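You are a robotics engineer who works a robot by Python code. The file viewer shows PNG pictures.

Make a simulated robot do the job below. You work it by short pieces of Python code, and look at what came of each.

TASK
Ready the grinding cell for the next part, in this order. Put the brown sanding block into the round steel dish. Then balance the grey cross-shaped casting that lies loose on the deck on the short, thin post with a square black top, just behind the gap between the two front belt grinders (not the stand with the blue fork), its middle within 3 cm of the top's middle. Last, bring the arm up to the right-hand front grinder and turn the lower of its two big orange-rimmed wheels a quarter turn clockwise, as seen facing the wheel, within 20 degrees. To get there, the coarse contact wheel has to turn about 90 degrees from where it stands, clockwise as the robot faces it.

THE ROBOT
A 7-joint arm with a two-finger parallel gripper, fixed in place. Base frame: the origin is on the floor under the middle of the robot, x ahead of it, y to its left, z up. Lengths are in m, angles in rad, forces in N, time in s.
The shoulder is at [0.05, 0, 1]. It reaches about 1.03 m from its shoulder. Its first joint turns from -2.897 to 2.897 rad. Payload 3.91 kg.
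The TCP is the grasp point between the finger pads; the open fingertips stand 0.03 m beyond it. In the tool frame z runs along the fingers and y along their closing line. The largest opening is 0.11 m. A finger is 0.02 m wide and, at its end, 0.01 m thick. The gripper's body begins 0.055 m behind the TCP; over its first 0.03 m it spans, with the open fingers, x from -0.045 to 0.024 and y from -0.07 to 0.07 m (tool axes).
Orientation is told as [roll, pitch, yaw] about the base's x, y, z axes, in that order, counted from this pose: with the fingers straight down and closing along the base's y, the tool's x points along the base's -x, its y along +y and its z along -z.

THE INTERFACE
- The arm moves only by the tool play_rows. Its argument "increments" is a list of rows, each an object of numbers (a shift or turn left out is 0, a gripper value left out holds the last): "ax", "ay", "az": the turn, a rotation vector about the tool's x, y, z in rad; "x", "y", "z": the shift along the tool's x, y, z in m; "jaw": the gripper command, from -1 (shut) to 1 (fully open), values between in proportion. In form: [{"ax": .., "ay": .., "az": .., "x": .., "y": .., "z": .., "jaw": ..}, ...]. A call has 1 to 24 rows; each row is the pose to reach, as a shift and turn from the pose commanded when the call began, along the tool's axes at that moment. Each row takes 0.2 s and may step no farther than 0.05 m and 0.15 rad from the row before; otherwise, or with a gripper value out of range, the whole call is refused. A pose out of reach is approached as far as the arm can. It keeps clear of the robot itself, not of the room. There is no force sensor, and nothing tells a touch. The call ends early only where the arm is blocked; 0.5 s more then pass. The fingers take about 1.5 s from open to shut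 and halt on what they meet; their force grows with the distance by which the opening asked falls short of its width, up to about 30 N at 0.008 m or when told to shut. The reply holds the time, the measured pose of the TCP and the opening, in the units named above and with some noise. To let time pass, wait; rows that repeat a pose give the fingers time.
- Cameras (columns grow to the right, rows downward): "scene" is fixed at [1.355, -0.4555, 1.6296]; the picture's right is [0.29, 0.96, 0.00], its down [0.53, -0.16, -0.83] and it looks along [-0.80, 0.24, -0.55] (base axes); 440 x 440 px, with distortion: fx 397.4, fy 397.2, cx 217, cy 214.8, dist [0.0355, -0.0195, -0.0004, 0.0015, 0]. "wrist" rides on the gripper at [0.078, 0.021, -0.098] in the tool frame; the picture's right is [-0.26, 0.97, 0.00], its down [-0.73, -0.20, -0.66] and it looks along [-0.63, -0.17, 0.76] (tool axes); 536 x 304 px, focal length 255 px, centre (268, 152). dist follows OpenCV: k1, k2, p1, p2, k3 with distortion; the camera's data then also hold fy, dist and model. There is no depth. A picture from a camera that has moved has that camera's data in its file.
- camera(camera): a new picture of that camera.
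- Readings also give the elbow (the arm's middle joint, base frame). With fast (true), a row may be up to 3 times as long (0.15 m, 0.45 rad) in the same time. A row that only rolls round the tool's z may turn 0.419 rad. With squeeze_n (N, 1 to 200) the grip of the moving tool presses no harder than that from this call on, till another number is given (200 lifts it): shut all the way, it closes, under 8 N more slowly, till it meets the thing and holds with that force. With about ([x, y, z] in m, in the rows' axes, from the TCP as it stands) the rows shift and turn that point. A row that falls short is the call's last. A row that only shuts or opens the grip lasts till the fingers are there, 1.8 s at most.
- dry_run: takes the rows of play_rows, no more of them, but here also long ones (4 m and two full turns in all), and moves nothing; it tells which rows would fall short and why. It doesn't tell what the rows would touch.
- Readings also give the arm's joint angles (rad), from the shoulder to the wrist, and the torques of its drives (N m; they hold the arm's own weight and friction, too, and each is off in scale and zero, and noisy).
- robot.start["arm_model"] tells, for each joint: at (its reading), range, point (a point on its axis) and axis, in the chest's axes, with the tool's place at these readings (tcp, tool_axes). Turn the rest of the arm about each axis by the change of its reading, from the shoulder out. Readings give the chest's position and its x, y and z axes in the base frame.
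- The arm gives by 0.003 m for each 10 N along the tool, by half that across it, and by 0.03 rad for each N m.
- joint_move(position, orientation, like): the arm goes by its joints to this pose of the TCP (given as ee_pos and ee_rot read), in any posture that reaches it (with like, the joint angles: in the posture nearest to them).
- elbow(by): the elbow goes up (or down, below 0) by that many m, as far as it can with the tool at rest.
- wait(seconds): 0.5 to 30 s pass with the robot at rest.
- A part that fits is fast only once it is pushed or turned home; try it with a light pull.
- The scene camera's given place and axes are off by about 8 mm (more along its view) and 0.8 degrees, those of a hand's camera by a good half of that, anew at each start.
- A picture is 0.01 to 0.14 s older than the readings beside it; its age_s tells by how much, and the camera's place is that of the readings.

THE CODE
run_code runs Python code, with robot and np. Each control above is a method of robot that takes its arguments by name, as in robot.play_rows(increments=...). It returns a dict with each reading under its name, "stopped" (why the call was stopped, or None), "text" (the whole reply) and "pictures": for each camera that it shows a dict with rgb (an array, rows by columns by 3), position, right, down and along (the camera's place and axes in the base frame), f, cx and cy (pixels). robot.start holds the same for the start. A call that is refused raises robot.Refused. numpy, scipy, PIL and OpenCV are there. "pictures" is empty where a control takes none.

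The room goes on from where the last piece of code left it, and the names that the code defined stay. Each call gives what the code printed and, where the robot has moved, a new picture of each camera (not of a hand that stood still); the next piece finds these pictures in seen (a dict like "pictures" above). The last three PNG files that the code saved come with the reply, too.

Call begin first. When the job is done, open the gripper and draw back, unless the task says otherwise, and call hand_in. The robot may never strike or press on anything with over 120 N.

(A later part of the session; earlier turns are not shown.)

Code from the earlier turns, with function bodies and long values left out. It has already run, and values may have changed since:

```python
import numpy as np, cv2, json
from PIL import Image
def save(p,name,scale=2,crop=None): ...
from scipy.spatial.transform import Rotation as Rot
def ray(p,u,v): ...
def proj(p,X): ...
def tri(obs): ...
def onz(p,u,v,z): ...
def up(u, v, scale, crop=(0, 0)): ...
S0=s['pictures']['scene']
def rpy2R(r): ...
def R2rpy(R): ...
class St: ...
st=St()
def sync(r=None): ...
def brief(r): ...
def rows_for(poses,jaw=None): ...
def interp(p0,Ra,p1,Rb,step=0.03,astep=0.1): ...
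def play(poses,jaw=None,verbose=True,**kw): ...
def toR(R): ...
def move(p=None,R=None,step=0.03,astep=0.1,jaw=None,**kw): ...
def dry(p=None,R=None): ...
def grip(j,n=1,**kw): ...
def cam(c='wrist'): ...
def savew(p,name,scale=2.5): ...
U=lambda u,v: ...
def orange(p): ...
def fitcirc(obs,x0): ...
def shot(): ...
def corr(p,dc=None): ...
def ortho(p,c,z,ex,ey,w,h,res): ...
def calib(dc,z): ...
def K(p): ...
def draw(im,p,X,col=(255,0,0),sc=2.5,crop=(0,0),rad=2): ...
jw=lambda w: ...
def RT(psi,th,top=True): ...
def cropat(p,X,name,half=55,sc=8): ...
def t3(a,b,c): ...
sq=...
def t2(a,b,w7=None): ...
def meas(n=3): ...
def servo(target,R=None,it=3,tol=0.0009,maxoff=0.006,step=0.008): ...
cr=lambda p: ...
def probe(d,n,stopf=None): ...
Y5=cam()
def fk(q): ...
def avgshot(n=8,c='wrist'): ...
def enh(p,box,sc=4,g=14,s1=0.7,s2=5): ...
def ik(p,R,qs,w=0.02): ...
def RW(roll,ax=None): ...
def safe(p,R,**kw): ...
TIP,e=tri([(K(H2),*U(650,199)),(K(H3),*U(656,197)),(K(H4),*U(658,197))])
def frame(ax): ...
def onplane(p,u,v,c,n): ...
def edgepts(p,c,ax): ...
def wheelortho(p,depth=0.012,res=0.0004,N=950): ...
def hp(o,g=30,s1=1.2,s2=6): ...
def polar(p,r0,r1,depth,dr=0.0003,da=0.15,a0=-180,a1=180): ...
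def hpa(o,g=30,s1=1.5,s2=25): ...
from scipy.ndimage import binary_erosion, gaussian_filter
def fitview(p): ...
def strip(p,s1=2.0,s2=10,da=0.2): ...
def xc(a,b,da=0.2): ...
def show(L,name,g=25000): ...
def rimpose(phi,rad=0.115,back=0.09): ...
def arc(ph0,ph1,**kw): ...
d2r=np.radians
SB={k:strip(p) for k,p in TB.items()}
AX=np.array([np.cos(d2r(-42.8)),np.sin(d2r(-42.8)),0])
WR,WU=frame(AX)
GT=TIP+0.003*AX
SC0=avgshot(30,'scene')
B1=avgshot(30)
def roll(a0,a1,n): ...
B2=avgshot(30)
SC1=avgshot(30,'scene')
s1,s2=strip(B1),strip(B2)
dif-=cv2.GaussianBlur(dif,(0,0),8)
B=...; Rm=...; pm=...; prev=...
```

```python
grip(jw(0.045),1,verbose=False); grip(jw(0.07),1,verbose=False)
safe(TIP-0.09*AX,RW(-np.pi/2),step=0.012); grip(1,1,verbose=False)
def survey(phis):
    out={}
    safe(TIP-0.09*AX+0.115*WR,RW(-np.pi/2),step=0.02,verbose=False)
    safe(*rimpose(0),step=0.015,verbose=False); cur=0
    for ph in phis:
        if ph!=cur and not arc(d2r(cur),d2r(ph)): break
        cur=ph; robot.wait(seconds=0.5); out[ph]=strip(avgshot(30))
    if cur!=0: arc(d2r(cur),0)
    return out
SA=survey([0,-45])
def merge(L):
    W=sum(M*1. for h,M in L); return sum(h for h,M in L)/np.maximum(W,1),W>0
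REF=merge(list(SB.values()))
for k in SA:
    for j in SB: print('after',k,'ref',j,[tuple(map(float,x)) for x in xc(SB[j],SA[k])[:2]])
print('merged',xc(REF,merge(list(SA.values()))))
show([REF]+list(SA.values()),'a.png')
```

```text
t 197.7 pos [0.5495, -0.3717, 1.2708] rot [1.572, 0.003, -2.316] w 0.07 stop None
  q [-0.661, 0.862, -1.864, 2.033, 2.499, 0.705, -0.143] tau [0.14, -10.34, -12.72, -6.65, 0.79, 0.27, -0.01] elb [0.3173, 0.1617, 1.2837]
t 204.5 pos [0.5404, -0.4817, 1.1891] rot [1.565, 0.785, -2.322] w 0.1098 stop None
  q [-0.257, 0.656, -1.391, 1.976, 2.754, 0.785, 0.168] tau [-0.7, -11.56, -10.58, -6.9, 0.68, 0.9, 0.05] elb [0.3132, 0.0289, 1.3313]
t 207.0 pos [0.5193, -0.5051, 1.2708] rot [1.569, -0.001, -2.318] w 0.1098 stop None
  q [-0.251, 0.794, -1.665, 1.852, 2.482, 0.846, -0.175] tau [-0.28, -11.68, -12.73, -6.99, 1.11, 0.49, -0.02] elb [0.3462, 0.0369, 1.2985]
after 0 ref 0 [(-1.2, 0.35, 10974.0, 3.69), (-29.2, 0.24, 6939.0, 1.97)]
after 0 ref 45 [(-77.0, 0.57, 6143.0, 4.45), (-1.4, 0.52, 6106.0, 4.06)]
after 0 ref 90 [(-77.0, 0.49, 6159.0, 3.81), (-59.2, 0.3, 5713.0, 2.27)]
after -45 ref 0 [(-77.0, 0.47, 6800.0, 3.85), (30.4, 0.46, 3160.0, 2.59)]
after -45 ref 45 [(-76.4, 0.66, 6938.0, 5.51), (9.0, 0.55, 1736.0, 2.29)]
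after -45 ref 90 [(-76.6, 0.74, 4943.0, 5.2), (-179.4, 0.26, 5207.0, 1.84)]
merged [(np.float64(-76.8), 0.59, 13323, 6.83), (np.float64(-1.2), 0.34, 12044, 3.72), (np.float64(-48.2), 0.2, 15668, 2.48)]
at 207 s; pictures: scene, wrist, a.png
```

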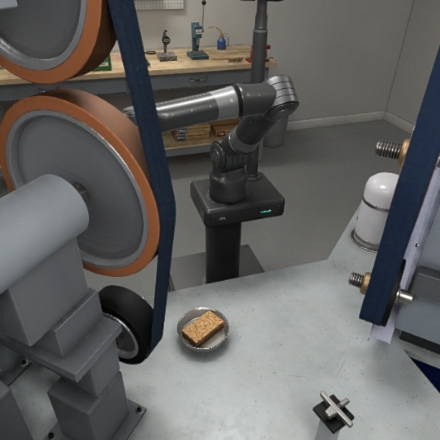

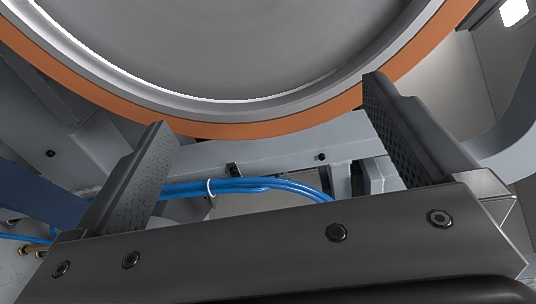

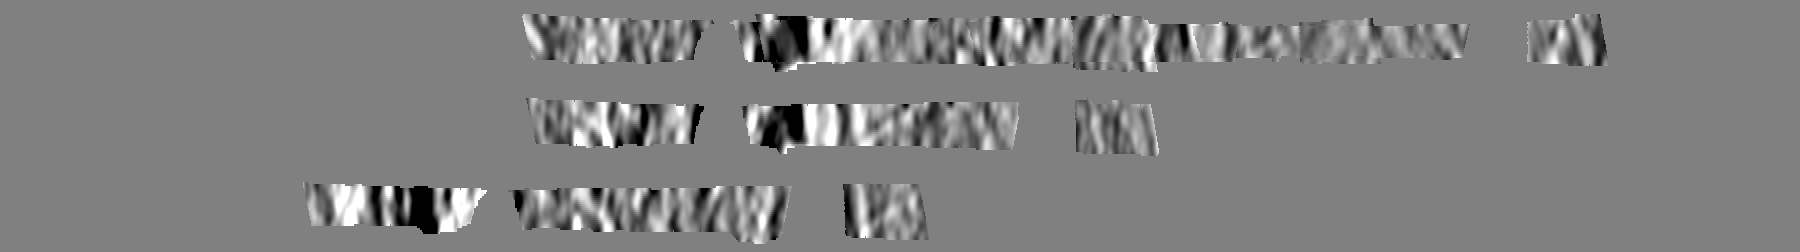

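```python
a0=-np.pi+d2r(76)
safe(TIP-0.09*AX+0.115*WR,RW(-np.pi/2),step=0.02,verbose=False)
safe(TIP-0.09*AX,RW(a0),step=0.02,verbose=False)
grip(jw(0.07),1,verbose=False)
safe(TIP-0.04*AX,RW(a0),step=0.015,verbose=False)
safe(GT,RW(a0),step=0.008,verbose=False); servo(GT)
grip(jw(0.045),1,verbose=False); grip(-1,1); meas(2)
C0=avgshot(20)
roll(a0,a0+d2r(14.3),10); pm,Rm=meas(2); print(np.degrees(Rot.from_matrix(RW(a0).T@Rm).as_rotvec()))
C1=avgshot(20); print('step',xc(strip(C0),strip(C1))[:2])
grip(jw(0.045),1,verbose=False); grip(jw(0.07),1,verbose=False)
safe(TIP-0.09*AX,st.R,step=0.012); grip(1,1,verbose=False)
SA2=survey([0,-45])
for k in SA2:
    for j in SB: print('after',k,'ref',j,[tuple(map(float,x)) for x in xc(SB[j],SA2[k])[:2]])
M2=merge(list(SA2.values())); print('merged',xc(REF,M2))
show([(np.roll(REF[0],-450,1),0),M2],'a.png')
```

```text
servo [ 0.6151 -0.433   1.2704] err [0.0007 0.001  0.0005] cmd off [-0.0015  0.0005  0.    ] rpy [ 1.571 -0.243 -2.319] tau [-0.22, -14.07, -15.08, -5.7, 0.86, 0.01, 0.03]
t 221.3 pos [0.6151, -0.4336, 1.2712] rot [1.571, -0.243, -2.319] w 0.0349 stop None
  q [-0.403, 0.962, -1.73, 1.784, 2.508, 0.686, -0.234] tau [-0.86, -14.37, -16.07, -6.07, 0.92, 0.12, 0.06] elb [0.3768, 0.0961, 1.2454]
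t 224.5 pos [0.6151, -0.4336, 1.2717] rot [1.572, -0.007, -2.317] w 0.0349 stop None
  q [-0.414, 0.894, -1.677, 1.784, 2.527, 0.644, -0.093] tau [-0.59, -11.93, -14.38, -6.47, 1.86, 1.27, 0.25] elb [0.3626, 0.0934, 1.2647]
[ 0.004  -0.1269 13.7994]
step [(np.float64(1.2), 0.51, 5372, 3.73), (np.float64(-3.0), 0.39, 6264, 3.06)]
t 229.2 pos [0.5494, -0.3705, 1.2703] rot [1.568, 0.006, -2.318] w 0.0695 stop None
  q [-0.667, 0.862, -1.866, 2.035, 2.498, 0.698, -0.14] tau [0.25, -10.82, -12.61, -6.93, 0.78, 0.23, 0.12] elb [0.3176, 0.1641, 1.2799]
t 235.9 pos [0.5414, -0.4781, 1.1912] rot [1.571, 0.784, -2.323] w 0.1098 stop None
  q [-0.257, 0.641, -1.379, 1.974, 2.766, 0.778, 0.14] tau [-0.83, -11.95, -10.97, -7.16, 0.62, 0.94, 0.04] elb [0.3046, 0.0266, 1.3332]
t 238.5 pos [0.5172, -0.5033, 1.2733] rot [1.574, -0.002, -2.319] w 0.1098 stop None
  q [-0.257, 0.77, -1.655, 1.855, 2.484, 0.834, -0.201] tau [0.11, -11.65, -12.74, -6.69, 0.96, 0.46, 0.01] elb [0.3424, 0.0364, 1.3071]
after 0 ref 0 [(0.4, 0.32, 11354.0, 3.41), (83.2, 0.54, 2475.0, 2.69)]
after 0 ref 45 [(-88.6, 0.48, 5929.0, 3.67), (-1.4, 0.34, 6084.0, 2.67)]
after 0 ref 90 [(-88.4, 0.48, 9217.0, 4.63), (-162.4, 0.38, 2989.0, 2.09)]
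after -45 ref 0 [(-104.0, 0.34, 4868.0, 2.37), (-47.2, 0.21, 10406.0, 2.19)]
after -45 ref 45 [(-74.2, 0.4, 6679.0, 3.3), (-172.8, 0.53, 1822.0, 2.26)]
after -45 ref 90 [(-88.2, 0.73, 5357.0, 5.34), (-134.4, 0.23, 9200.0, 2.25)]
merged [(np.float64(-74.6), 0.26, 13175, 3.01), (np.float64(-29.0), 0.24, 13129, 2.77), (np.float64(83.2), 0.54, 2475, 2.69)]
at 238 s; pictures: scene, wrist, a.png
```

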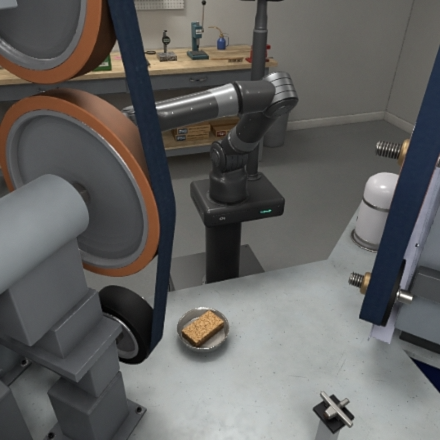

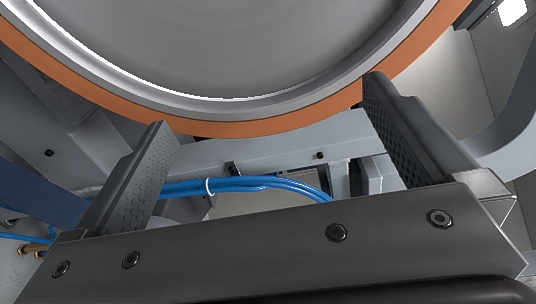

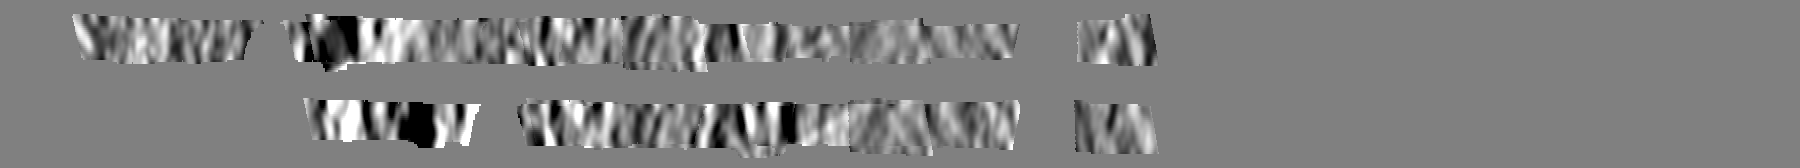

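```python
ang=np.arange(-180,180,0.2)
def clean(sx):
    h,M=sx; M=M&~(((ang>-125)&(ang<-80))|((ang>-34)&(ang<-8)))[None,:]
    w=M*1.; g=lambda a:gaussian_filter(a,(2,5),mode=('constant','wrap'))
    h=(h-g(h*w)/(g(w)+1e-6))*M
    return h*2,M
f=lambda L:merge([clean(x) for x in L])
Rr,A1_,A2_=f(SB.values()),f(SA.values()),f(SA2.values())
pp=lambda x:[tuple(map(float,y)) for y in x]
print('start->first',pp(xc(Rr,A1_))); print('start->now',pp(xc(Rr,A2_))); print('first->now',pp(xc(A1_,A2_)))
show([(np.roll(Rr[0],-442,1)[:,450:1200],0),(A2_[0][:,450:1200],0)],'a.png')
im=np.array(Image.open('a.png')); save(im,'a.png',2)
```

```text
start->first [(-76.6, 0.63, 7967.0, 5.58), (-88.8, 0.18, 9191.0, 1.7), (-113.6, 0.21, 6020.0, 1.64)]
start->now [(-88.4, 0.61, 9085.0, 5.85), (-97.0, 0.22, 7677.0, 1.91), (1.2, 0.18, 9072.0, 1.69)]
first->now [(-11.6, 0.72, 6122.0, 5.6), (-15.4, 0.29, 5213.0, 2.1), (-26.8, 0.3, 3907.0, 1.9)]
at 238 s; pictures: a.png
```

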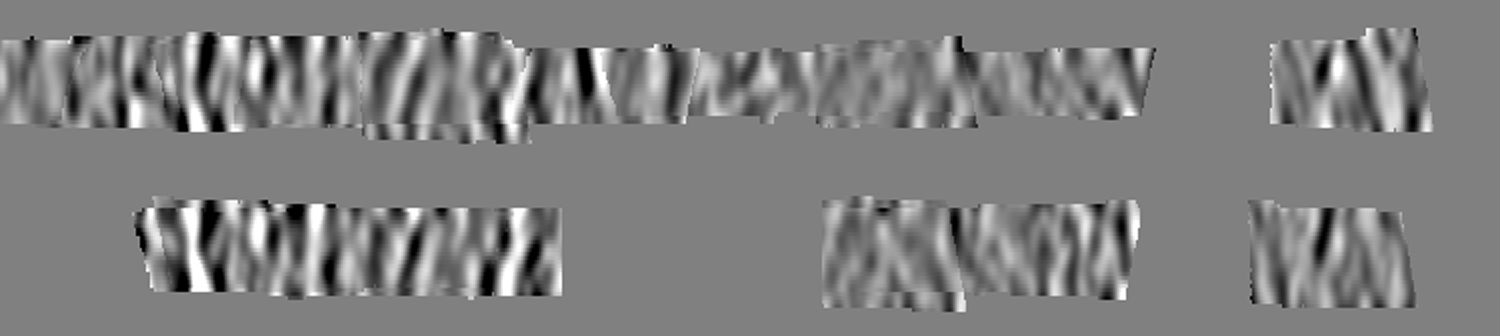

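```python
safe(TIP-0.12*AX+0.10*WR,RW(-np.pi/2),step=0.02,verbose=False)
safe([0.47,-0.27,1.22],RT(-0.5,1.2)@Rot.from_rotvec([0,0,-0.8]).as_matrix(),step=0.02)
robot.wait(seconds=3)
F=avgshot(4,'scene'); save(F,'a.png',4,(150,270,380,440))
save(np.hstack([np.asarray(S0['rgb']),F['rgb']]),'b.png',1.6)
fa=onz(K(Y5),*up(378,28,7,(197,0)),0.889); ne=onz(K(Y5),*up(495,683,7,(197,0)),0.889); print('cross middle',(fa+ne)/2,'top middle',np.mean([x[0] for x in sq],0))
```

```text
t 242.4 pos [0.4729, -0.2693, 1.2206] rot [1.072, 0.712, -2.411] w 0.1098 stop None
  q [-1.208, 0.592, -2.215, 2.241, 1.775, 0.702, 0.815] tau [0.15, -3.99, -6.98, -8.2, 0.78, 0.1, -0.01] elb [0.1572, 0.1912, 1.3593]
cross middle [ 0.9967 -0.0923  0.889 ] top middle [ 0.9968 -0.0936  0.8705]
at 245 s; pictures: scene, wrist, a.png, b.png
```

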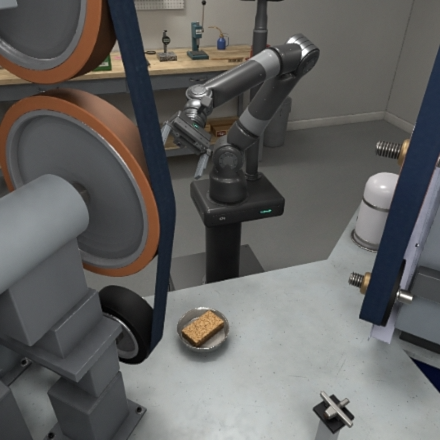

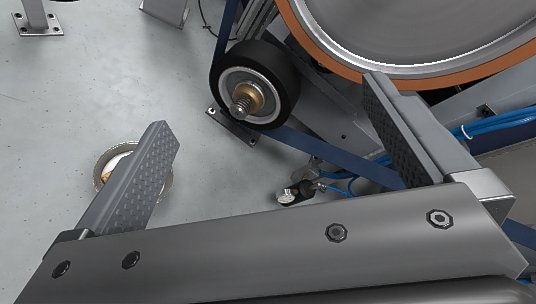

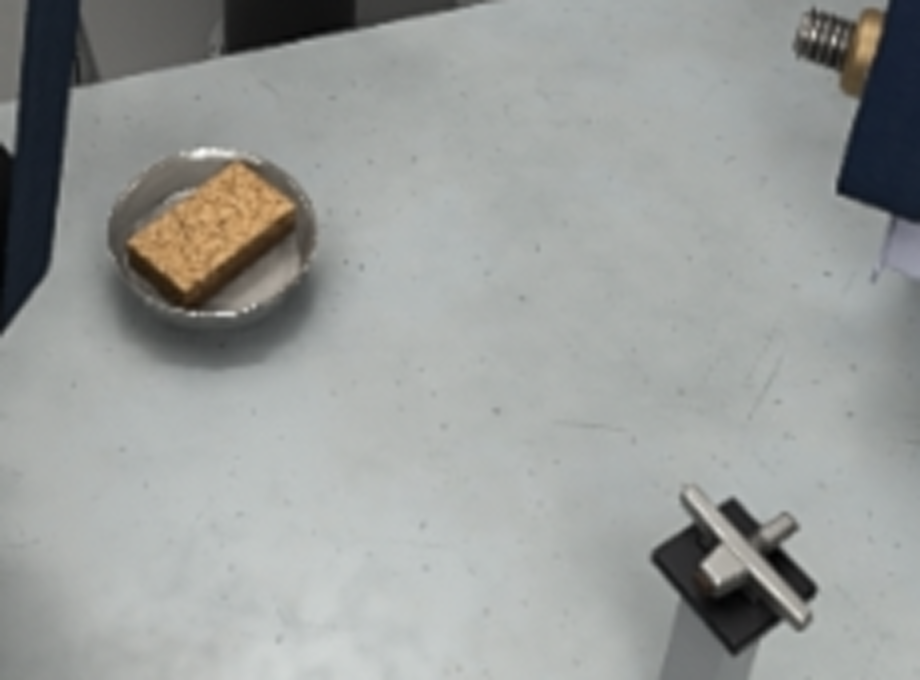

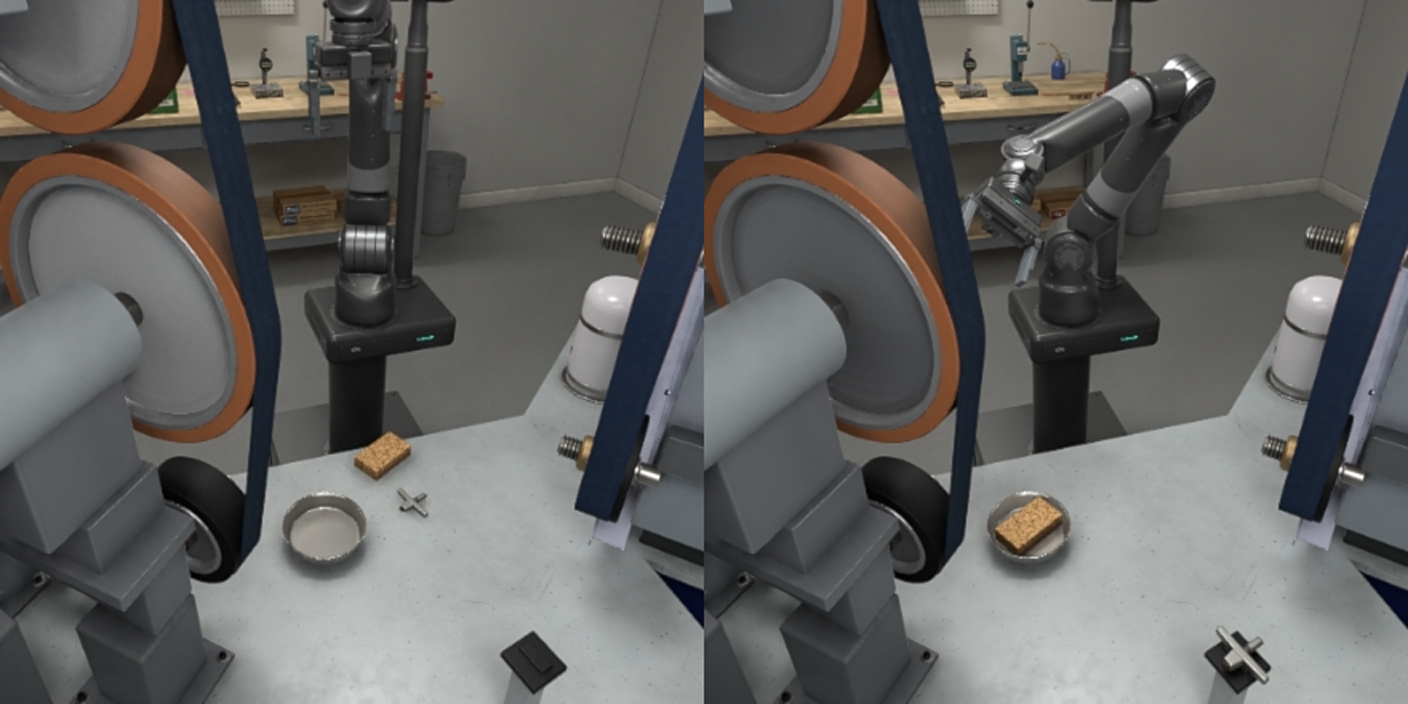

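Request:
hand_in()

```text
Handed in.
```

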